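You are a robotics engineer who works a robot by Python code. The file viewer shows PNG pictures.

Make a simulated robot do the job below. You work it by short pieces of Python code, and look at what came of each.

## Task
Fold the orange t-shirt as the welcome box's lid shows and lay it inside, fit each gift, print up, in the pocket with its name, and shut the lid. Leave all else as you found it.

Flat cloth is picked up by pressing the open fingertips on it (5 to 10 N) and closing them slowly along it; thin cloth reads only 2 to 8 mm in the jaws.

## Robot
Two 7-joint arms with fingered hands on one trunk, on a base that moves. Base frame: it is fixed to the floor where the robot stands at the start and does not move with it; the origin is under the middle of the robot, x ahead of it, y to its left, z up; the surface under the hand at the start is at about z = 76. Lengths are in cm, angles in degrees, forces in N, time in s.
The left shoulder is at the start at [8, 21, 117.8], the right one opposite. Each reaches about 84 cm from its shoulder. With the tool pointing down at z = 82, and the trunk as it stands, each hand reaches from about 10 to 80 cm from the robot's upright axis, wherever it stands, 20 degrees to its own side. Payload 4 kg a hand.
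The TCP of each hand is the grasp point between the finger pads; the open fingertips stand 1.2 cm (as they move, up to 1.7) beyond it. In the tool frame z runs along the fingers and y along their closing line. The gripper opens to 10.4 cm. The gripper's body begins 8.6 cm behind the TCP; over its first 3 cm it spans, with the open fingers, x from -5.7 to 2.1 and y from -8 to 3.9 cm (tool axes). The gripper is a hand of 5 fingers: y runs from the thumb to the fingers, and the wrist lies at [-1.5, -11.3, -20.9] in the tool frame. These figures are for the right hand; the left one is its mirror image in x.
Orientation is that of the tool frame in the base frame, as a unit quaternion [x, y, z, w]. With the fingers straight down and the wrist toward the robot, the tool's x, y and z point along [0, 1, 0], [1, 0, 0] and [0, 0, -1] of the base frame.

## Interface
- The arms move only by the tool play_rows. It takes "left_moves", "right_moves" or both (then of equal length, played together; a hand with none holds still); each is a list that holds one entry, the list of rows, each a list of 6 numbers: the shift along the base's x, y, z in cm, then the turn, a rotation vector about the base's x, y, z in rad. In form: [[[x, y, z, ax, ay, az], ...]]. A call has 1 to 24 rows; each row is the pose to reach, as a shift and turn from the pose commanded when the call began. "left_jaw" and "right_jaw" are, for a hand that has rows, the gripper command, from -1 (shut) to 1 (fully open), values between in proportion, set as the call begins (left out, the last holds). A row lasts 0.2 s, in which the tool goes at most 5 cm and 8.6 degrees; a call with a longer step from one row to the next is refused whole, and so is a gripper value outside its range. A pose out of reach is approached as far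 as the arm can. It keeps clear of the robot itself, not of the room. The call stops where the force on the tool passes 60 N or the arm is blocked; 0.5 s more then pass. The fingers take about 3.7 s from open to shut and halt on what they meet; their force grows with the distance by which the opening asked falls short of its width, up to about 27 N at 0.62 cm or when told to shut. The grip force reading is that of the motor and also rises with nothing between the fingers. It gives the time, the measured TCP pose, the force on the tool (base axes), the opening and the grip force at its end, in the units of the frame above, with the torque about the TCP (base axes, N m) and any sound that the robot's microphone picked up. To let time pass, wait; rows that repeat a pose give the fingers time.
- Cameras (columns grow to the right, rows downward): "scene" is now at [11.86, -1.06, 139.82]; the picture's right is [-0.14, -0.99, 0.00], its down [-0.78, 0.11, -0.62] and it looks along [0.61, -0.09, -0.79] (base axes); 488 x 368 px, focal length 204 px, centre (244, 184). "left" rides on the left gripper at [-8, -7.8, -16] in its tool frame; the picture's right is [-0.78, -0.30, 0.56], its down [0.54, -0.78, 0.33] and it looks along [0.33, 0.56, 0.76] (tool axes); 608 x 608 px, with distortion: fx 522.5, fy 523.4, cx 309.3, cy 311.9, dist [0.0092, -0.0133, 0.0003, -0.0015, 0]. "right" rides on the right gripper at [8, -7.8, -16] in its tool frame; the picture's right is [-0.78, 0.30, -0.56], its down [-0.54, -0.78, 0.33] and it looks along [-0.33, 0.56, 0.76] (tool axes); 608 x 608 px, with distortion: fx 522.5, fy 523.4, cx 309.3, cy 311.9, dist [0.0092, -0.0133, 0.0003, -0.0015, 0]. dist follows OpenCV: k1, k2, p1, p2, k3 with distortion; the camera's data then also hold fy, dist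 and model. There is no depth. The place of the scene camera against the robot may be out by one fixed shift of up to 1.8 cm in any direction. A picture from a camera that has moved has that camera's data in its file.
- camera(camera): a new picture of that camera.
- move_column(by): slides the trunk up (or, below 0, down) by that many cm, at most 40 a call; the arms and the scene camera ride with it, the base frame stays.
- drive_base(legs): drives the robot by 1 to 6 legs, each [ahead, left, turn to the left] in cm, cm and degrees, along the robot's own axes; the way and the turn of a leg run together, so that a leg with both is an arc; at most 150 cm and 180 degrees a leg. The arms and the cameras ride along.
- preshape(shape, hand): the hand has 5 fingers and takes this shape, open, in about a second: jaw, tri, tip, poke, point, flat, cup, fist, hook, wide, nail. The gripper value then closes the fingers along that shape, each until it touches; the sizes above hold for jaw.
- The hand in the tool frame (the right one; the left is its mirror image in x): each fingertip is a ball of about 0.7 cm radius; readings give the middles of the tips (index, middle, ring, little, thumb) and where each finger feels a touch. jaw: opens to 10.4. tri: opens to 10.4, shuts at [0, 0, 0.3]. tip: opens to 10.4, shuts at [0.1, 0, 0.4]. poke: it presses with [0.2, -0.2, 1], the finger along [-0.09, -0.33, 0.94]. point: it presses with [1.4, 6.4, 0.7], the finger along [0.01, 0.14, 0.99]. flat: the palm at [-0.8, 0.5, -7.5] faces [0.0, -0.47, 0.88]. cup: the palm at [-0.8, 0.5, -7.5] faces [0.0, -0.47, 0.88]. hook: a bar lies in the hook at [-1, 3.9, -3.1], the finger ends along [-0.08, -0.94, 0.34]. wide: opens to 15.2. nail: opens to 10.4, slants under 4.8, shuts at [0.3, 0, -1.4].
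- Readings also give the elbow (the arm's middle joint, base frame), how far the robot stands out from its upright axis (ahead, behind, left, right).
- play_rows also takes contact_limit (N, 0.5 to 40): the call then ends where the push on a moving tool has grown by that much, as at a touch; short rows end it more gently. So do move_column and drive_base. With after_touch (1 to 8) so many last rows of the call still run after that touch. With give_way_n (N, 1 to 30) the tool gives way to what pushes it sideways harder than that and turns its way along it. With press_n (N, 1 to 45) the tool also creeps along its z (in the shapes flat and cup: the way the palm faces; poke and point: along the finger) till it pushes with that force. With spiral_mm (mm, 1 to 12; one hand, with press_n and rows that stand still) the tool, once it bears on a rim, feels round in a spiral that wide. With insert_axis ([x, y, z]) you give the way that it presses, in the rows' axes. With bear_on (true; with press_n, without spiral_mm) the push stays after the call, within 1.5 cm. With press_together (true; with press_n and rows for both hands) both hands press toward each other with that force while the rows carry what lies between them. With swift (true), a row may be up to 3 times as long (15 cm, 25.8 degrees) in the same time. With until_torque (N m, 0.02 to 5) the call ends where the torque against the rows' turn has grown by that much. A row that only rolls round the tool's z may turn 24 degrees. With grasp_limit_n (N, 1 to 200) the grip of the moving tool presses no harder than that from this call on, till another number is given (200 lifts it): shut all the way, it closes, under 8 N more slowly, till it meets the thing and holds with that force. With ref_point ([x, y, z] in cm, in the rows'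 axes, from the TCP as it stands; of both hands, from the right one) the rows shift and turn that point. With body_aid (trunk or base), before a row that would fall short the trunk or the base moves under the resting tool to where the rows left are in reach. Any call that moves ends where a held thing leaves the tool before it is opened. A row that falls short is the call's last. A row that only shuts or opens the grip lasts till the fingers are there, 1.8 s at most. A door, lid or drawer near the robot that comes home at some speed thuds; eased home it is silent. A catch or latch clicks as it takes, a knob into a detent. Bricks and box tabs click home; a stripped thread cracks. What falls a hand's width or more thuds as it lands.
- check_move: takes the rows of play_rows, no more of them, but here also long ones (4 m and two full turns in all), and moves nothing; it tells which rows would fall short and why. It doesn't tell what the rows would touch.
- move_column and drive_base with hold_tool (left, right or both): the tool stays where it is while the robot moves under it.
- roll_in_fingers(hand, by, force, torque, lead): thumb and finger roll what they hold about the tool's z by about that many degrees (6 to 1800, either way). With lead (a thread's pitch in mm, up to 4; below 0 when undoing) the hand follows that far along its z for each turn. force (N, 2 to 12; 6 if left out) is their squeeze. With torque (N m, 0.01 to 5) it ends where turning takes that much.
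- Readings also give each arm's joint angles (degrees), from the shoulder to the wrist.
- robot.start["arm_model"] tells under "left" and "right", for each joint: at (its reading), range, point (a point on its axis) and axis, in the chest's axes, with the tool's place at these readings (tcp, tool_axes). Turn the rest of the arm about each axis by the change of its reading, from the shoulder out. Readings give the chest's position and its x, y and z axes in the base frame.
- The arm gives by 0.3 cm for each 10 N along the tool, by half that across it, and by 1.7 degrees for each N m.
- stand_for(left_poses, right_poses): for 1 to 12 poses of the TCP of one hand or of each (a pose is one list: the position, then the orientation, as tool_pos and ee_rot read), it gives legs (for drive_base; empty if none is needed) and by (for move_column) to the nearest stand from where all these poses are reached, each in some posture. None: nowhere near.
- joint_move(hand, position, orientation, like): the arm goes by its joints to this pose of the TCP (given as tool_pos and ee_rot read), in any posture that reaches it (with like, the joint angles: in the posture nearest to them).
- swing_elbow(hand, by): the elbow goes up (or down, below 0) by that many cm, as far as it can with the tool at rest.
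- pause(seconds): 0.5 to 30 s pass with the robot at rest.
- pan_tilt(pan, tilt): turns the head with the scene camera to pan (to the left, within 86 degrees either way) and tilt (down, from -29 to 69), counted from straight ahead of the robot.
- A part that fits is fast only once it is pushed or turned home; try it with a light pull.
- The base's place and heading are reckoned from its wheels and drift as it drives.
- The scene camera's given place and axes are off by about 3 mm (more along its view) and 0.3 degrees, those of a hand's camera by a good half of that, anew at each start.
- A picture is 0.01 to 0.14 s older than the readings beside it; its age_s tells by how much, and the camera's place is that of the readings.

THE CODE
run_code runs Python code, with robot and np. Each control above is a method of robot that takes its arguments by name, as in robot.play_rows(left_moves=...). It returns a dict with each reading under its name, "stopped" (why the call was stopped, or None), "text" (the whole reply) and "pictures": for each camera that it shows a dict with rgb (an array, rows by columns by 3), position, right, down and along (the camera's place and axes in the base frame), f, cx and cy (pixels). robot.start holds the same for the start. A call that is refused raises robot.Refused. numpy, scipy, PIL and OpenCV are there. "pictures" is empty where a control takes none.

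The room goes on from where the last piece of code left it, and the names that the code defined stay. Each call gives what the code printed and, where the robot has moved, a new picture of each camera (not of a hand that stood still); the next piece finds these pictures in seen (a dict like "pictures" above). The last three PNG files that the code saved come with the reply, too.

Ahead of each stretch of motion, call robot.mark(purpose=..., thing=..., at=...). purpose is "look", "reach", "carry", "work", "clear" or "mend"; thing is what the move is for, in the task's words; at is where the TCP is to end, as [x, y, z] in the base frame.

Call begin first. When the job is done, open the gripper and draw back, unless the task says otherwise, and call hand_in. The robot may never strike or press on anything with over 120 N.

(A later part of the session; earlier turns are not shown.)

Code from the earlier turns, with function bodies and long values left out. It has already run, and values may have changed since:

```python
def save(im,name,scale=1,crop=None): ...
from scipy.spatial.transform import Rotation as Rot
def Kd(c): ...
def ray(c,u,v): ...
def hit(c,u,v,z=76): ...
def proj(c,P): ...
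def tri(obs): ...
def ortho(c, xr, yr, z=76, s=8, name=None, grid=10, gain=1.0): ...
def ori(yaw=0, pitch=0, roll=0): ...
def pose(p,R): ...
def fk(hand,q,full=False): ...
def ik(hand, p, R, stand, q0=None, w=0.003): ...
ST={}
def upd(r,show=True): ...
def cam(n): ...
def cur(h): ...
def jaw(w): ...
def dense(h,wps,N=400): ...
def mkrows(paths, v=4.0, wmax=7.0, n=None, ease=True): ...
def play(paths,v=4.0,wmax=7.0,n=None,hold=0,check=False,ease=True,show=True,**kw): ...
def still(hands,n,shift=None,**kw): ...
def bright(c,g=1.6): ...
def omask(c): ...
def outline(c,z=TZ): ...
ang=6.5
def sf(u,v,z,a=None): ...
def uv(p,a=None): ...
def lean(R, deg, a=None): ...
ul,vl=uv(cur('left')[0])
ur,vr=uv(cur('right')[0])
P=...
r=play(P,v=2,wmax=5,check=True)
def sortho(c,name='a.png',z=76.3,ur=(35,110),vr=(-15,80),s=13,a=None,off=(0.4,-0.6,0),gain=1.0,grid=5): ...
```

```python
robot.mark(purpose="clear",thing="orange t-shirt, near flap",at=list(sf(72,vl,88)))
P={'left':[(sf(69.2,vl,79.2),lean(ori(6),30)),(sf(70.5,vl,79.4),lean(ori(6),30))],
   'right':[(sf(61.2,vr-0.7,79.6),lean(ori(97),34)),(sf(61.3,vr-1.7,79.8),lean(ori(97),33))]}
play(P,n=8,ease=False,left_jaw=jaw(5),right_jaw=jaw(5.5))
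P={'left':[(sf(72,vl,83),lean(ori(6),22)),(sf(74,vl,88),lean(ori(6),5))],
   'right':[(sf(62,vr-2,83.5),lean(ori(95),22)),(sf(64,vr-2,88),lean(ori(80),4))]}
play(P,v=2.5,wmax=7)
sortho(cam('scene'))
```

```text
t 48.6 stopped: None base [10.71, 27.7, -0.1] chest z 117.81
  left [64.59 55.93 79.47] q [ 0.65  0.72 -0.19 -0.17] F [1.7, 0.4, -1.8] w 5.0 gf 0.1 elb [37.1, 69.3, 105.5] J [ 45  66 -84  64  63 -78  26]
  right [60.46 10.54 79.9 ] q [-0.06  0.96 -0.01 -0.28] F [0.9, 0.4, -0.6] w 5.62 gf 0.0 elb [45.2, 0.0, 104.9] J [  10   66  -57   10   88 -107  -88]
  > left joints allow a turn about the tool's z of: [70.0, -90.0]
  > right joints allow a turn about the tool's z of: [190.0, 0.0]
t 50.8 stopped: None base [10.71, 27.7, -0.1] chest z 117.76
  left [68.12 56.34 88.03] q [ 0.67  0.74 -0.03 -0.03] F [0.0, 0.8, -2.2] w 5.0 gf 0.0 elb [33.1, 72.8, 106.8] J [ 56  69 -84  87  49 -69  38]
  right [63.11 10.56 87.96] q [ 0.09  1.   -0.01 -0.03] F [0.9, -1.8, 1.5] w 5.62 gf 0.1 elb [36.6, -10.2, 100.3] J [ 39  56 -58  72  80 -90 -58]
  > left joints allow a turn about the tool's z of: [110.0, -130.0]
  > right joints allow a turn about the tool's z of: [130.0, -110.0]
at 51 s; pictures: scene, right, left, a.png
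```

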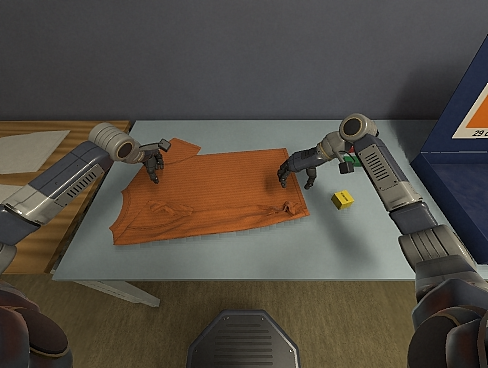

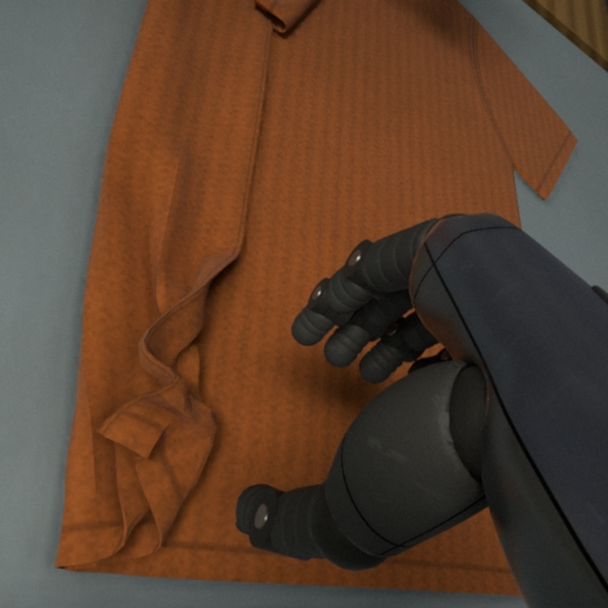

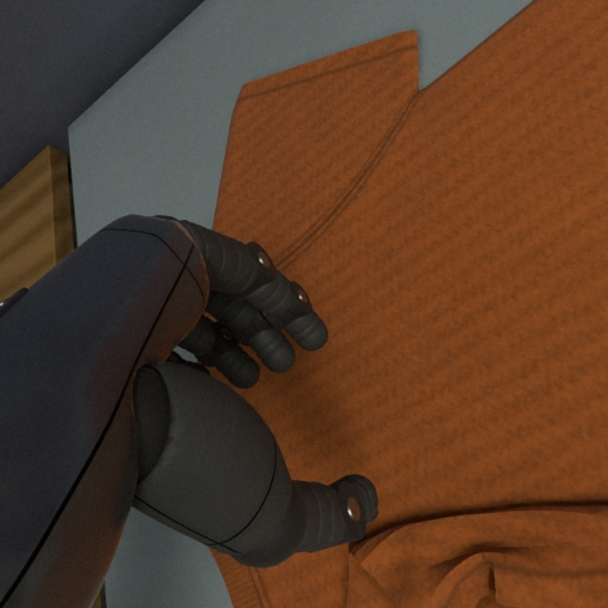

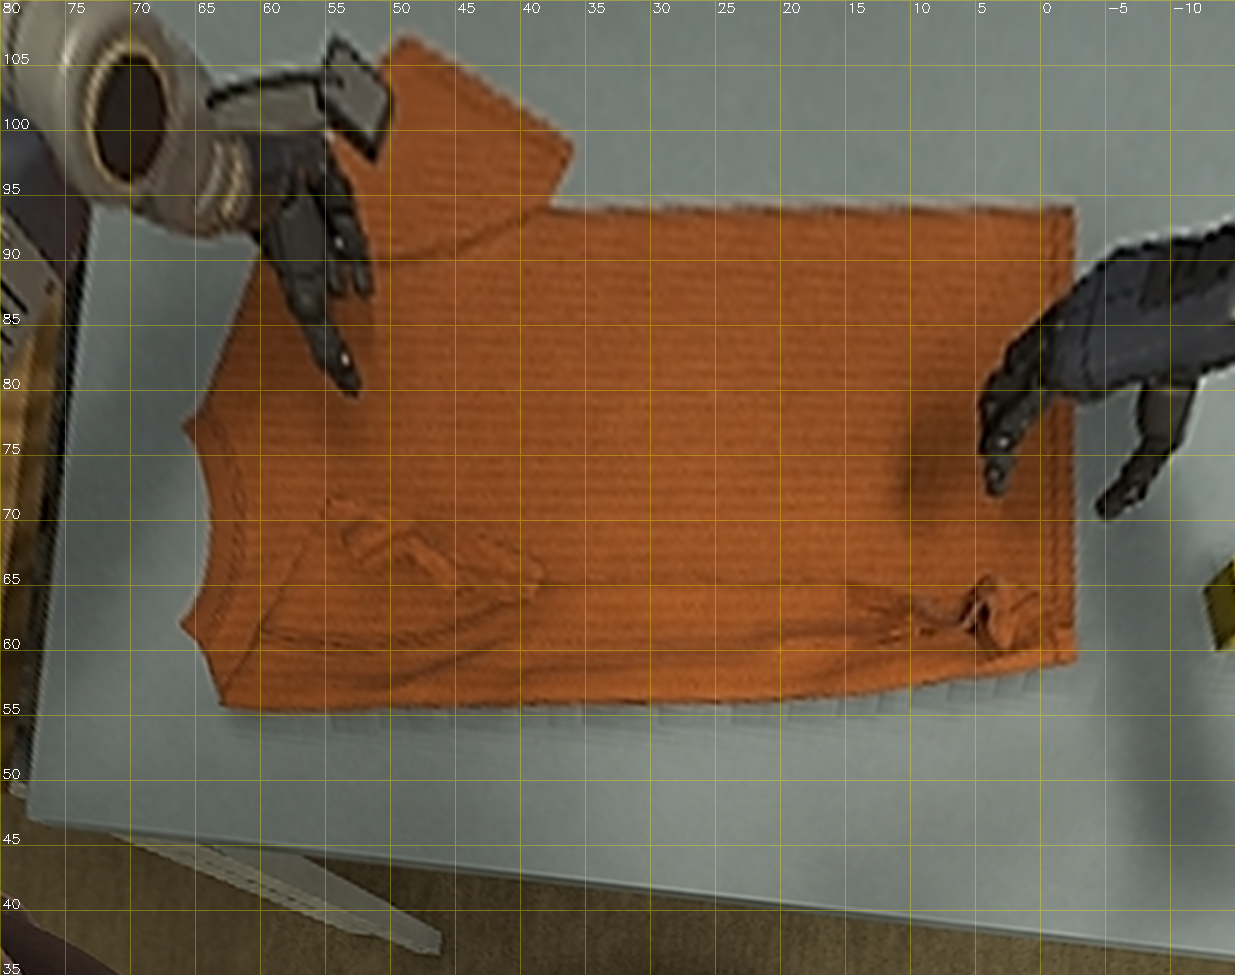

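```python
robot.mark(purpose="reach",thing="orange t-shirt, far sleeve and hem corner",at=list(sf(100,46,77.3)))
upd(robot.drive_base(legs=[[15,0,6.5]]))
print(ST['stands out'])
def pitch(R,deg):
    # rotation about the tool's own x so that the thumb side goes down for deg>0
    return R*Rot.from_euler('x',-deg,degrees=True)
print(pitch(ori(),10).apply([0,0,1]))
Rr=pitch(lean(ori(96.5),-12),1.5)
P={'left':[(sf(97,46,83),ori(6.5)),(sf(100,46,79.5),ori(6.5))],
   'right':[(sf(90,2.4,83),Rr),(sf(92.4,2.4,79.5),Rr)]}
r=play(P,v=3,check=True)
sortho(cam('scene'))
```

```text
t 52.9 stopped: None base [25.48, 28.52, 6.1] chest z 117.76
  left [79.12 63.35 88.05] q [ 0.62  0.78 -0.03 -0.03] F [1.1, 2.5, -2.8] w 5.0 gf 0.1 elb [42.4, 75.8, 106.8] J [ 56  69 -84  87  49 -69  38]
  right [79.29 17.3  87.99] q [ 0.03  1.   -0.01 -0.03] F [1.8, -2.5, 1.9] w 5.62 gf 0.0 elb [55.3, -6.3, 100.3] J [ 39  56 -58  72  80 -90 -58]
[64.0, 27.0, 53.0, 45.0]
[ 0.17  0.   -0.98]
check 8 every row is in reach
left fingertips at the last pose, as now bent (base frame): [[97.4, 56.8, 79.1], [97.2, 58.5, 79.1], [97.0, 60.2, 79.5], [97.1, 61.7, 80.7], [90.8, 56.7, 79.2]]
right fingertips at the last pose, as now bent (base frame): [[90.6, 16.3, 79.1], [92.3, 16.5, 79.4], [93.8, 16.6, 80.1], [95.1, 16.9, 81.7], [92.1, 9.3, 79.0]]
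at 53 s; pictures: scene, right, left, a.png
```

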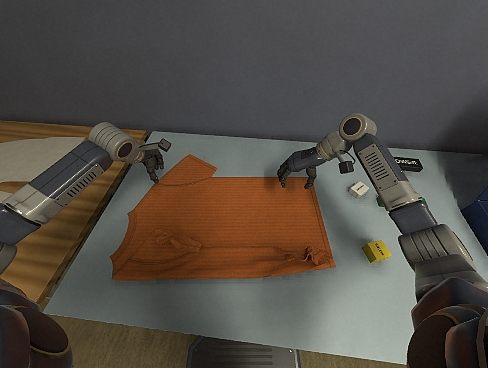

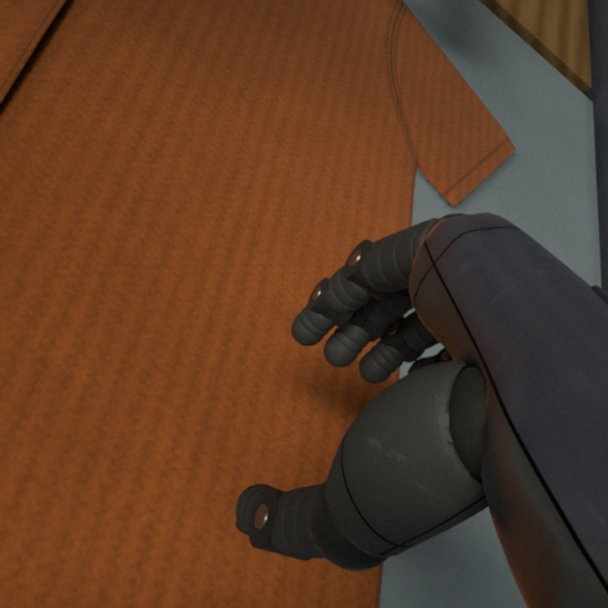

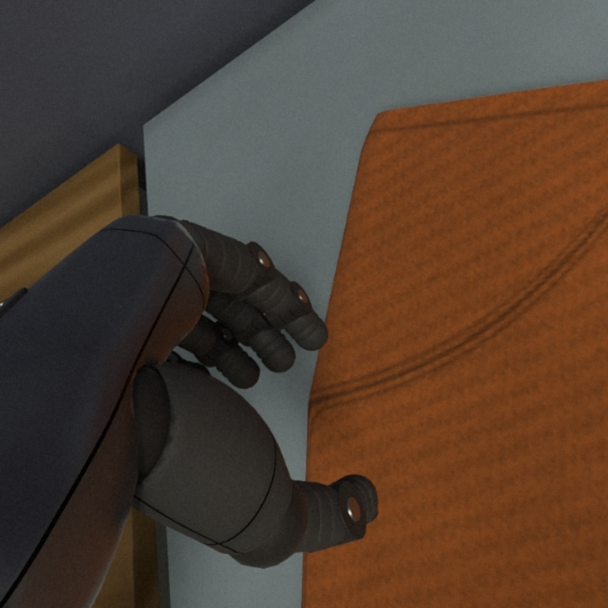

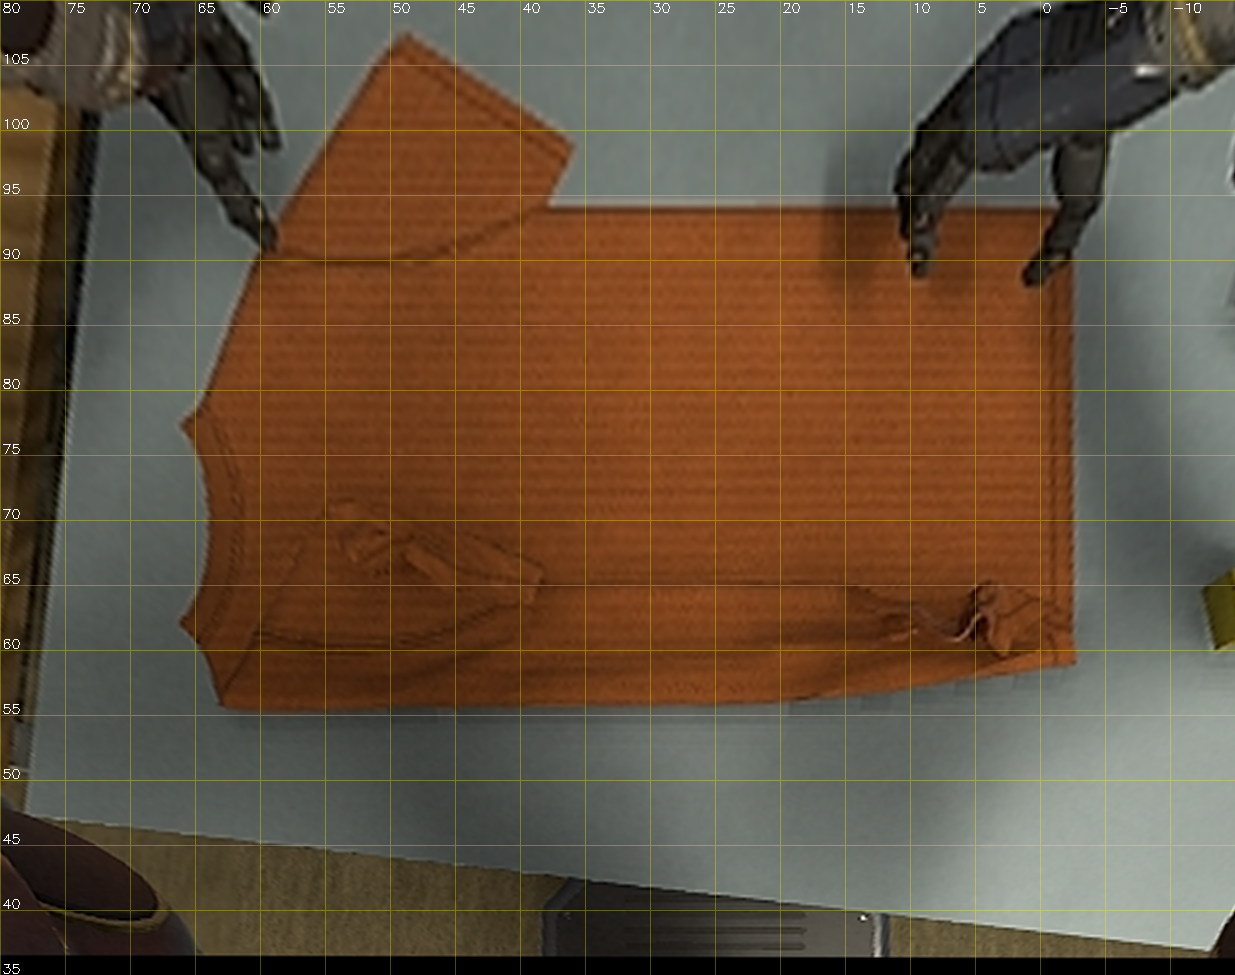

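```python
P={'left':[(sf(97,46.5,83),ori(6.5)),(sf(100.2,46,79.2),ori(6.5)),(sf(100.2,46,78.1),ori(6.5))],
   'right':[(sf(90,2.6,83),Rr),(sf(92.4,2.1,79.2),Rr),(sf(92.4,2.1,78.1),Rr)]}
play(P,v=2.5,left_jaw=jaw(5.0),right_jaw=jaw(5.0))
sortho(cam('right'),'b.png',z=76.3,ur=(82,102),vr=(-8,12),s=28,gain=1.4,grid=2)
sortho(cam('left'),'c.png',z=76.3,ur=(90,112),vr=(34,56),s=28,gain=1.4,grid=2)
```

```text
t 55.9 stopped: None base [25.47, 28.52, 6.1] chest z 117.74
  left [94.37 57.05 78.09] q [ 0.67  0.75 -0.    0.  ] F [1.2, 1.7, -1.3] w 5.0 gf 0.1 elb [54.0, 64.9, 104.7] J [ 22  65 -78  40  50 -43  26]
  right [91.6  12.56 78.12] q [-0.06  0.99  0.02  0.1 ] F [0.5, -1.5, 0.9] w 4.92 gf 0.1 elb [60.1, -1.0, 102.9] J [  24   63  -49   24   84  -77 -110]
  > left joints allow a turn about the tool's z of: [40.0, -50.0]
  > right joints allow a turn about the tool's z of: [210.0, -10.0]
at 56 s; pictures: scene, right, left, b.png, c.png
```

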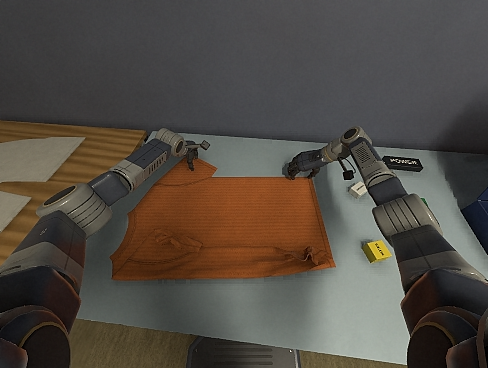

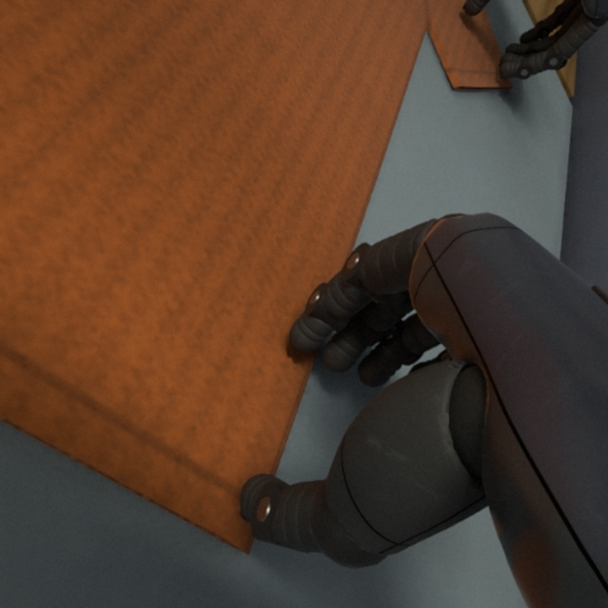

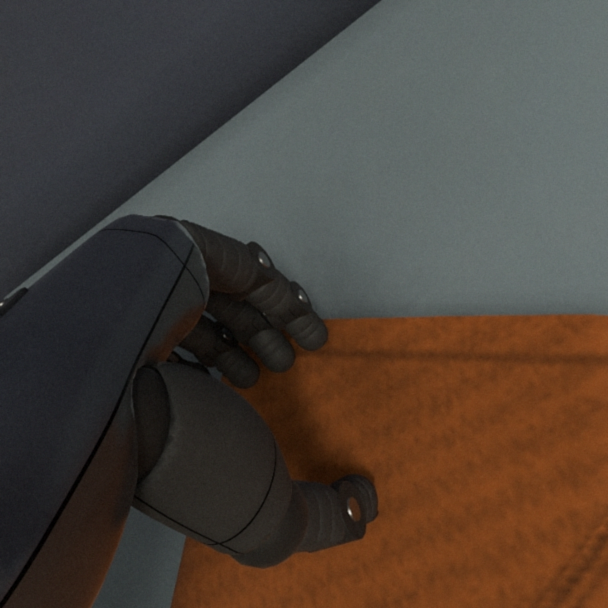

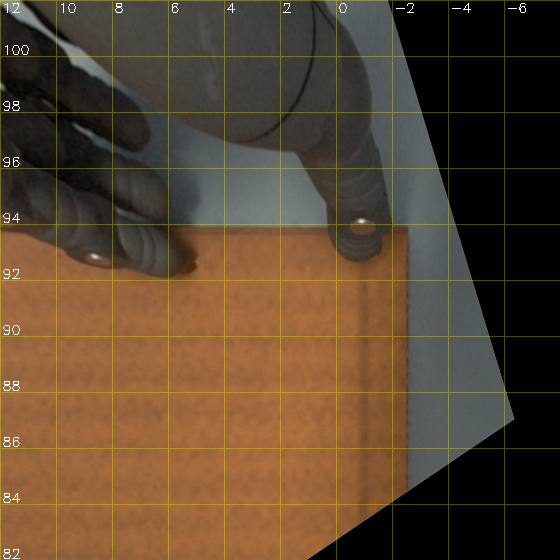

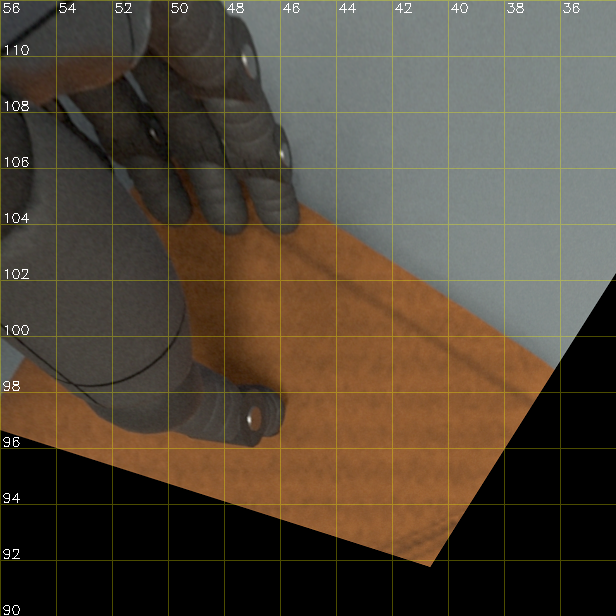

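```python
r=still(['left','right'],8,shift={'right':sf(-0.4,0,0)},press_n=7)
r=still(['left','right'],9,shift={'right':sf(0,2.1,0),'left':sf(-2.3,0,0)},press_n=7,right_jaw=-1,left_jaw=-1)
print(ST['left_fingertips'],ST['right_fingertips'])
sortho(cam('scene'))
```

```text
t 57.9 stopped: None base [25.47, 28.52, 6.1] chest z 117.75
  left [94.38 57.02 77.31] q [0.67 0.74 0.   0.  ] F [0.4, 0.0, 7.4] w 5.0 gf 0.1 elb [54.0, 64.4, 104.3] J [ 21  64 -78  38  50 -41  25]
  right [91.41 12.56 77.37] q [-0.06  0.99  0.02  0.1 ] F [1.6, -1.9, 6.4] w 4.96 gf 0.0 elb [60.1, -0.7, 102.7] J [  24   62  -49   22   84  -76 -111]
  > left joints allow a turn about the tool's z of: [40.0, -50.0]
  > right joints allow a turn about the tool's z of: [210.0, -10.0]
t 60.2 stopped: None base [25.48, 28.52, 6.1] chest z 117.74
  left [92.28 56.69 77.39] q [0.67 0.74 0.   0.01] F [4.8, 0.3, 10.3] w 0.0 gf 17.6 elb [52.3, 66.2, 103.4] J [ 27  62 -80  47  44 -44  30]
  right [91.2  14.64 77.4 ] q [-0.06  0.99  0.02  0.1 ] F [-1.2, -1.9, 4.3] w 0.0 gf 26.9 elb [59.9, -0.3, 102.2] J [  23   61  -49   26   83  -75 -108]
  > left joints allow a turn about the tool's z of: [50.0, -60.0]
  > right joints allow a turn about the tool's z of: [210.0, -10.0]
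[[-0.71, 0.29, 0.45], [1.11, 0.19, 0.47], [2.86, 0.2, 0.02], [4.18, 0.17, -1.22], [0.12, -1.15, 0.38]] [[0.47, 0.34, 0.37], [-1.15, 0.3, 0.48], [-2.66, -0.01, -0.01], [-4.27, 0.23, -1.17], [-0.14, -1.23, 0.41]]
at 61 s; pictures: scene, right, left, a.png
```

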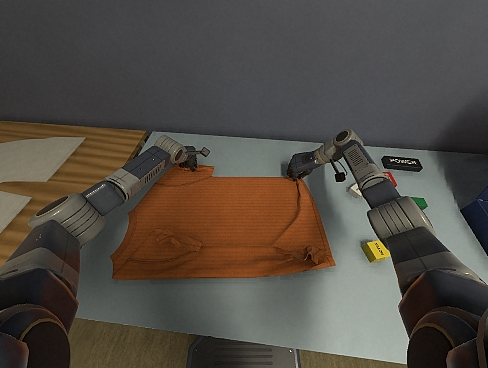

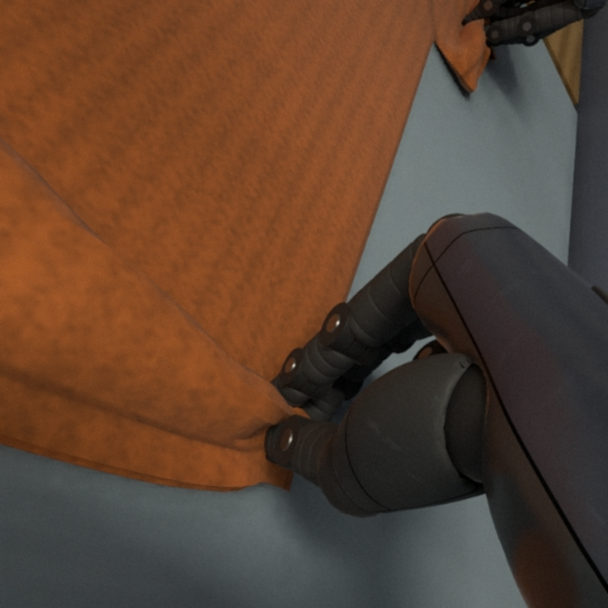

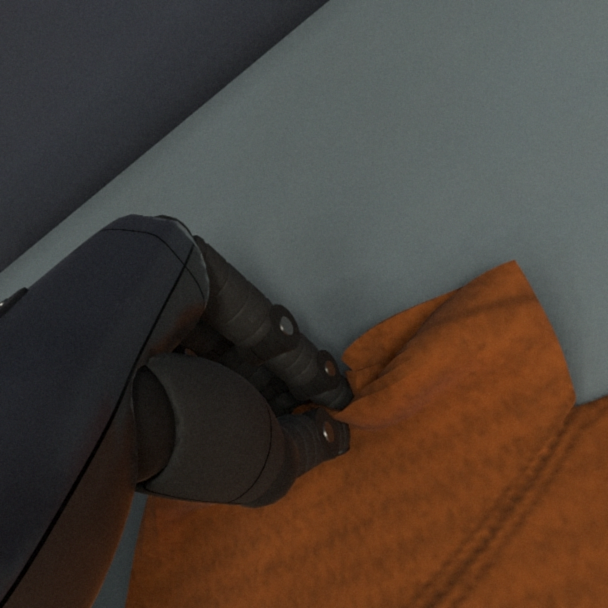

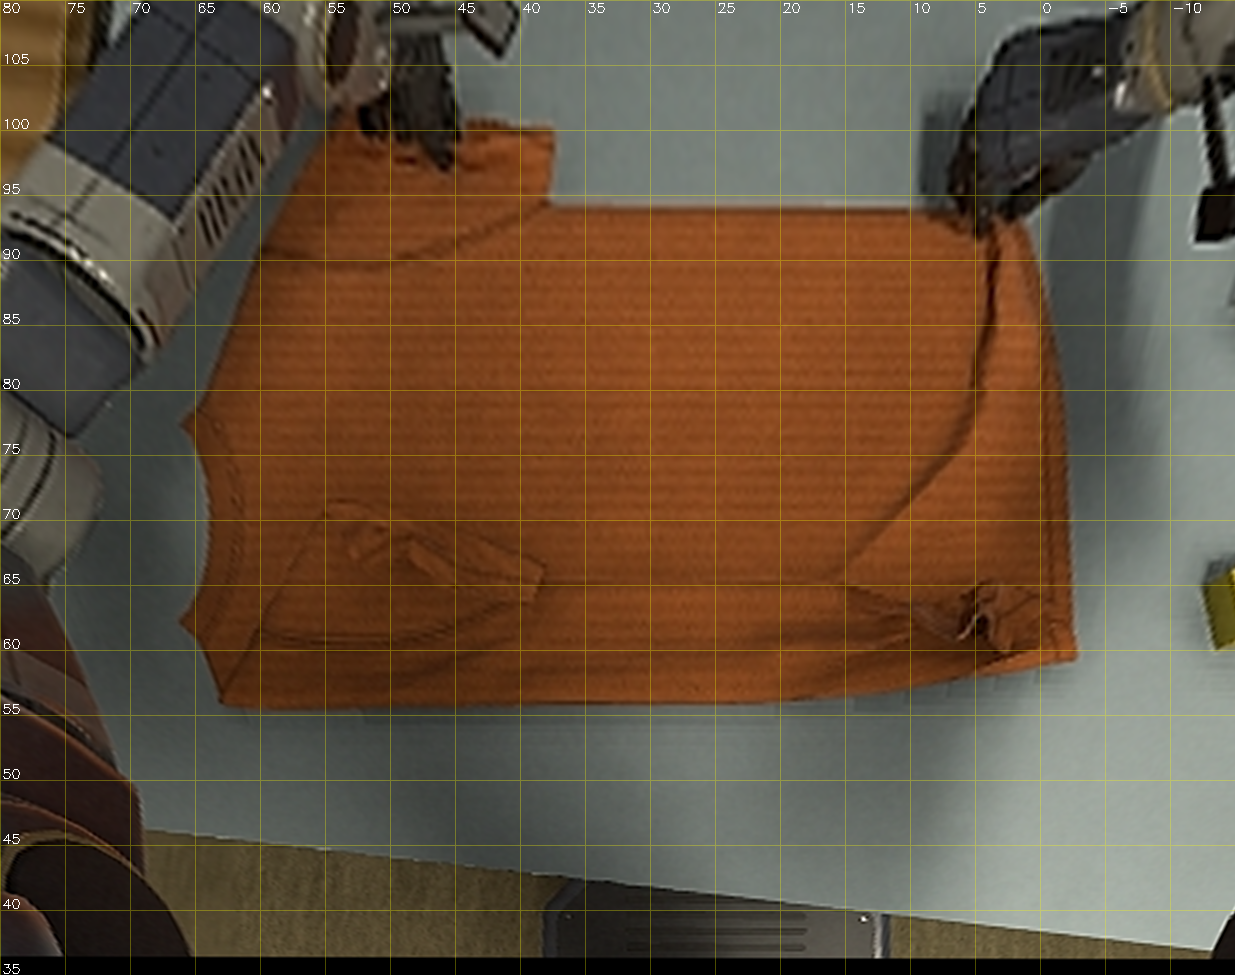

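```python
ul,vl=uv(cur('left')[0]);ur,vr=uv(cur('right')[0]);print(ul,vl,ur,vr)
def Rr_(l): return pitch(lean(ori(96.5),-l),1.5)
P={'left':[(sf(94,vl,82),ori(6.5)),(sf(87,vl,85.5),pitch(ori(6.5),6)),(sf(79,vl,84),pitch(ori(6.5),15)),(sf(73.3,vl,80),pitch(ori(6.5),22))],
   'right':[(sf(90.2,vr-0.3,80),Rr_(16)),(sf(86.5,vr-0.8,82),Rr_(25)),(sf(82.5,vr-1.2,81.5),Rr_(35)),(sf(79,vr-1.5,79.3),Rr_(44))]}
r=play(P,v=2,wmax=5,check=True)
robot.mark(purpose="work",thing="orange t-shirt, fold the far side in",at=list(sf(73.3,vl,80)))
if 'every row is in reach' in r['text']:
    play(P,v=2,wmax=5)
sortho(cam('scene'))
```

```text
98.10430103033812 45.87919593180331 92.27104828726694 4.221758871472147
check 16 every row is in reach
left fingertips at the last pose, as now bent (base frame): [[67.7, 53.3, 79.0], [67.5, 55.3, 79.0], [67.1, 56.8, 79.3], [66.6, 58.1, 80.5], [66.7, 54.0, 78.7]]
right fingertips at the last pose, as now bent (base frame): [[78.0, 11.9, 78.3], [79.1, 12.3, 79.2], [80.1, 11.9, 80.8], [80.4, 12.1, 82.8], [78.6, 10.6, 78.7]]
t 66.4 stopped: None base [25.47, 28.52, 6.1] chest z 117.77
  left [67.33 54.01 79.38] q [0.65 0.73 0.14 0.12] F [1.6, 0.7, -1.2] w 0.0 gf 26.8 elb [24.8, 71.0, 97.0] J [  97   44 -133  114  -21  -45   66]
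  right [78.17 11.69 78.96] q [-0.06  0.93  0.04  0.37] F [1.4, -0.7, 2.4] w 0.0 gf 26.9 elb [37.0, 1.0, 88.7] J [  74   16  -60   90   64  -72 -123]
  > left joints allow a turn about the tool's z of: [320.0, -110.0]
  > right joints allow a turn about the tool's z of: [160.0, -210.0]
at 67 s; pictures: scene, right, left, a.png
```

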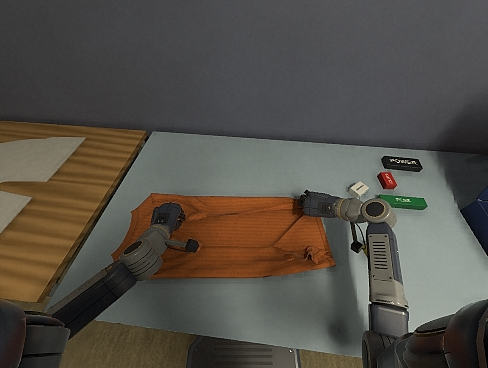

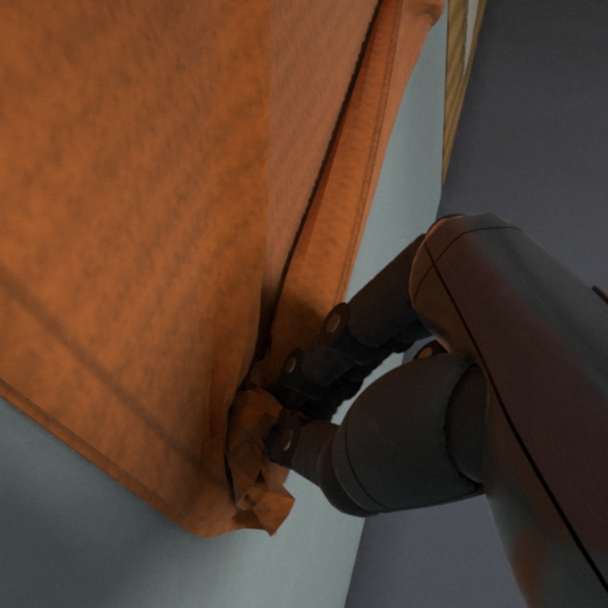

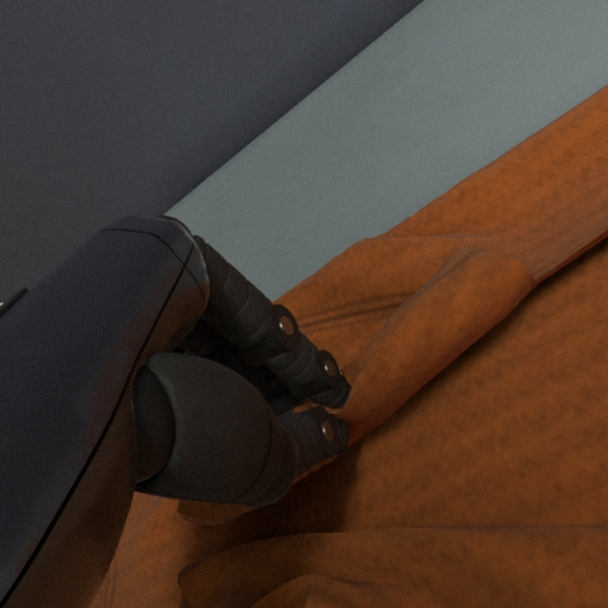

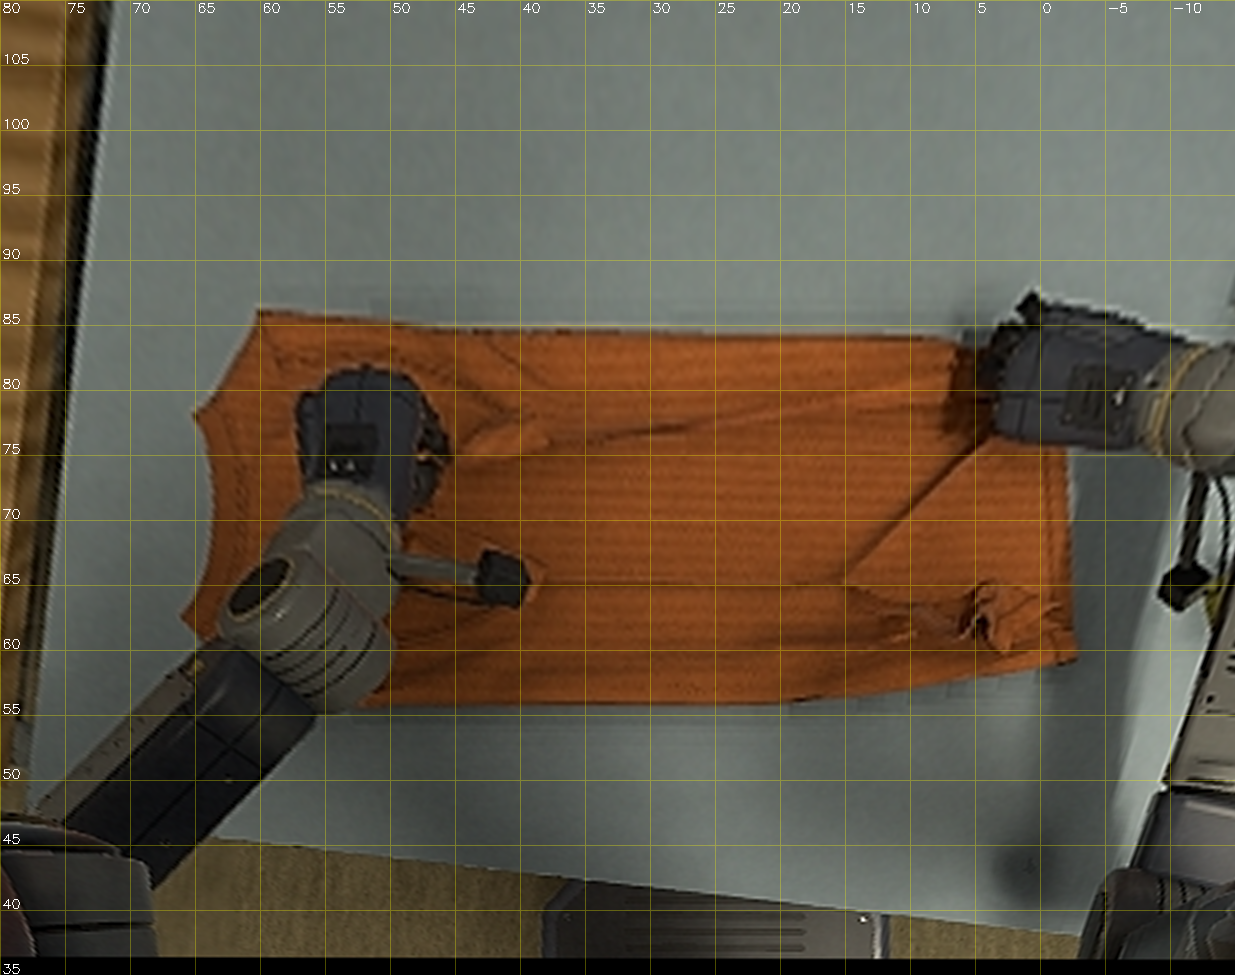

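```python
P={'left':[(sf(71.6,vl-0.4,79.2),pitch(ori(6.5),22))],'right':[(sf(77.2,vr-1.6,79.3),Rr_(46))]}
play(P,n=3,ease=False,show=False)
robot.mark(purpose="clear",thing="orange t-shirt, far flap",at=list(sf(70,vl,88)))
P={'left':[(sf(70,vl-0.4,79.6),pitch(ori(6.5),20))],'right':[(sf(76.6,vr-3.0,79.6),Rr_(46))]}
play(P,n=7,ease=False,left_jaw=jaw(4.5),right_jaw=jaw(5),show=False)
P={'left':[(sf(69.5,vl-0.4,83.5),pitch(ori(6.5),14)),(sf(72,vl-6,90),ori(0))],'right':[(sf(75,vr-3,83.5),Rr_(36)),(sf(73,vr-3,89),pitch(lean(ori(70),-10),0))]}
play(P,v=2.5,wmax=7)
sortho(cam('scene'))
```

```text
t 76.8 stopped: None base [25.47, 28.52, 6.1] chest z 117.83
  left [67.05 47.71 90.05] q [ 0.71  0.71 -0.    0.  ] F [0.1, 2.4, -3.0] w 4.55 gf 0.1 elb [42.5, 76.1, 107.7] J [ 56  70 -97 123  36 -77  63]
  right [72.38  9.44 89.03] q [0.17 0.98 0.02 0.08] F [1.5, -1.7, 1.1] w 5.03 gf 0.0 elb [41.8, -5.1, 91.7] J [ 66  32 -52 105  63 -94 -57]
  > left joints allow a turn about the tool's z of: [220.0, -110.0]
  > right joints allow a turn about the tool's z of: [130.0, -160.0]
at 77 s; pictures: scene, right, left, a.png
```

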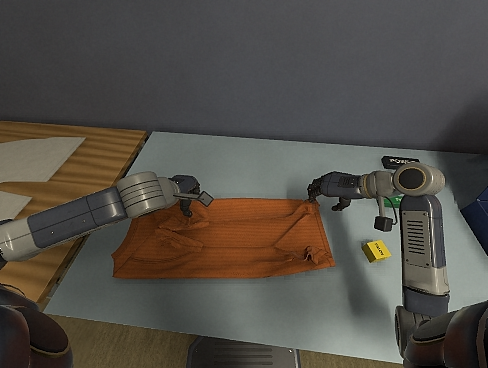

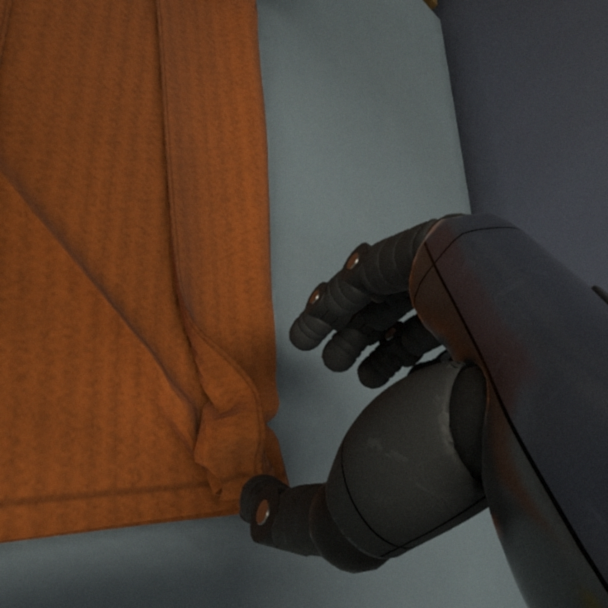

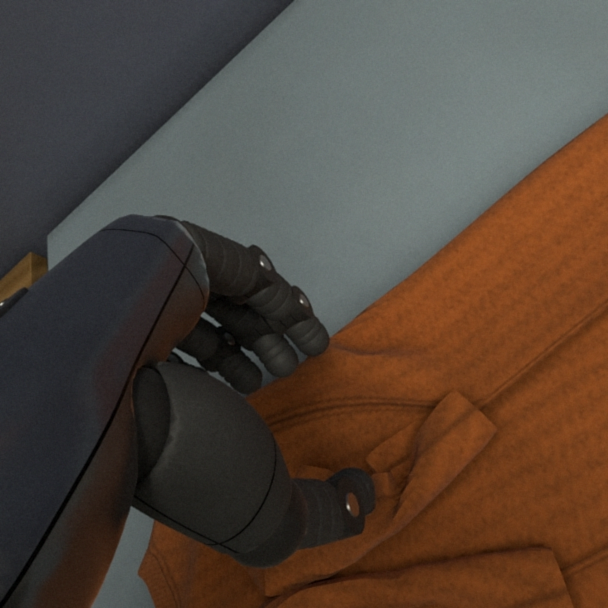

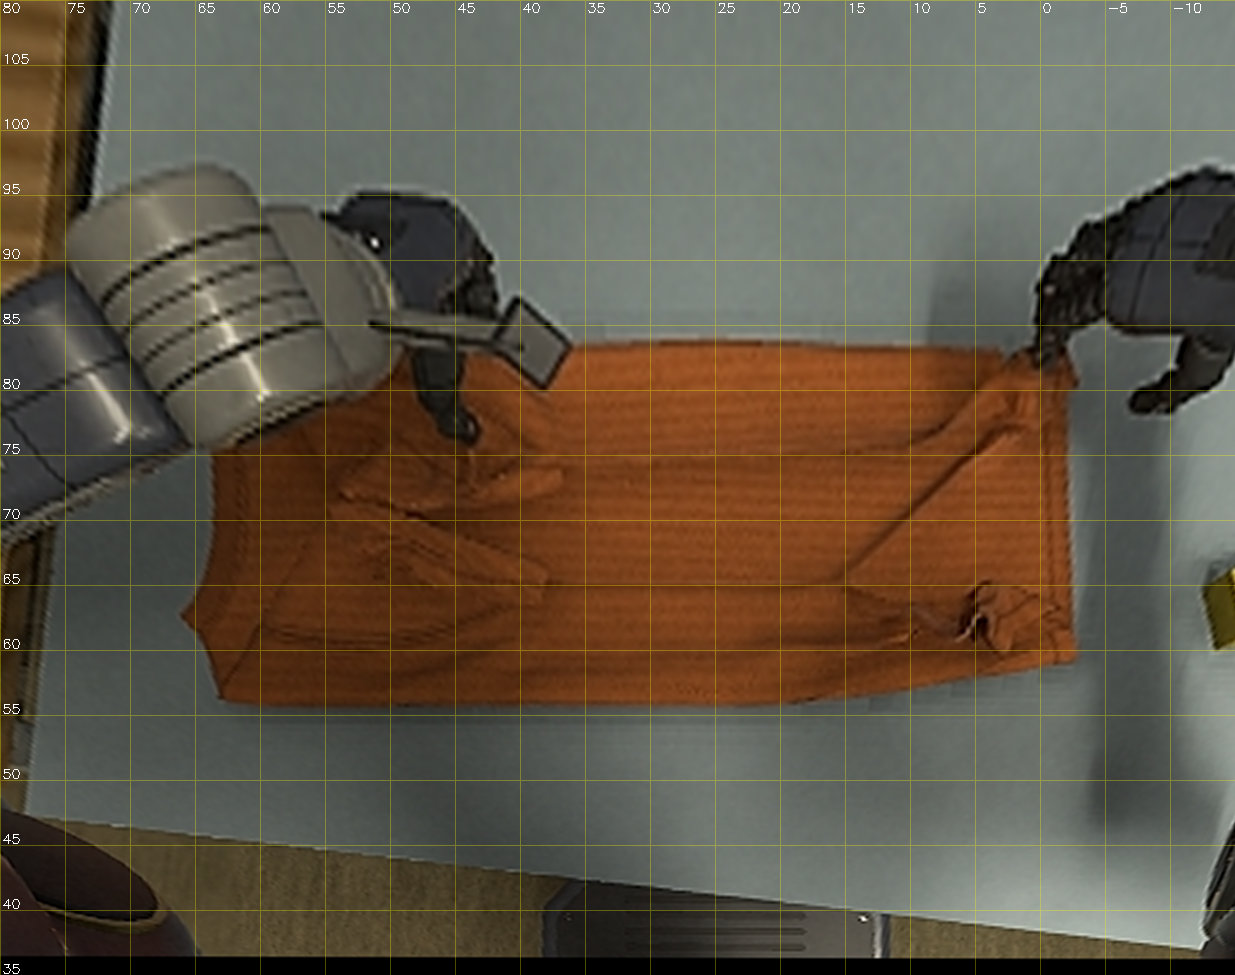

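```python
YL=-73
P={'left':[(sf(77,22,89),ori(-35)),(sf(79.3,5,84),ori(-68)),(sf(79.4,1.7,80.5),ori(YL))],
   'right':[(sf(63,1.5,86),ori(90)),(sf(61.3,1.65,83),ori(96.5)),(sf(61.3,1.65,80.5),ori(96.5))]}
r=play(P,v=3.5,wmax=7,check=True)
robot.mark(purpose="reach",thing="orange t-shirt, hem corners",at=list(sf(79.4,1.7,77.5)))
if 'every row is in reach' in r['text']:
    play(P,v=3.5,wmax=7,left_jaw=jaw(4.6),right_jaw=jaw(4.6))
    sortho(cam('right'),'b.png',z=76.6,ur=(50,75),vr=(-8,17),s=28,gain=1.4,grid=2)
    sortho(cam('left'),'c.png',z=76.6,ur=(66,91),vr=(-8,17),s=28,gain=1.4,grid=2)
    sortho(cam('scene'))
```

```text
check 13 every row is in reach
left fingertips at the last pose, as now bent (base frame): [[79.0, 7.7, 80.0], [80.6, 8.2, 80.0], [82.2, 8.7, 80.3], [83.6, 8.9, 81.7], [77.8, 13.7, 80.1]]
right fingertips at the last pose, as now bent (base frame): [[59.8, 11.7, 80.1], [61.5, 11.9, 80.1], [63.0, 12.2, 80.5], [64.6, 12.6, 81.7], [61.1, 5.4, 80.2]]
t 80.0 stopped: None base [25.47, 28.52, 6.1] chest z 117.8
  left [78.66 10.66 80.42] q [0.99 0.14 0.   0.  ] F [0.4, 1.0, 0.0] w 4.59 gf 0.1 elb [58.7, 45.7, 106.5] J [-20  69 -79  36  89 -46 -34]
  right [60.74  8.54 80.42] q [-0.06  1.    0.   -0.  ] F [1.1, -1.7, 1.6] w 4.62 gf 0.1 elb [35.1, -8.5, 93.0] J [ 92  34 -87 104  73 -98 -79]
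  > left joints allow a turn about the tool's z of: [20.0, -100.0]
  > right joints allow a turn about the tool's z of: [20.0, -160.0]
at 80 s; pictures: scene, right, left, b.png, c.png, a.png
```

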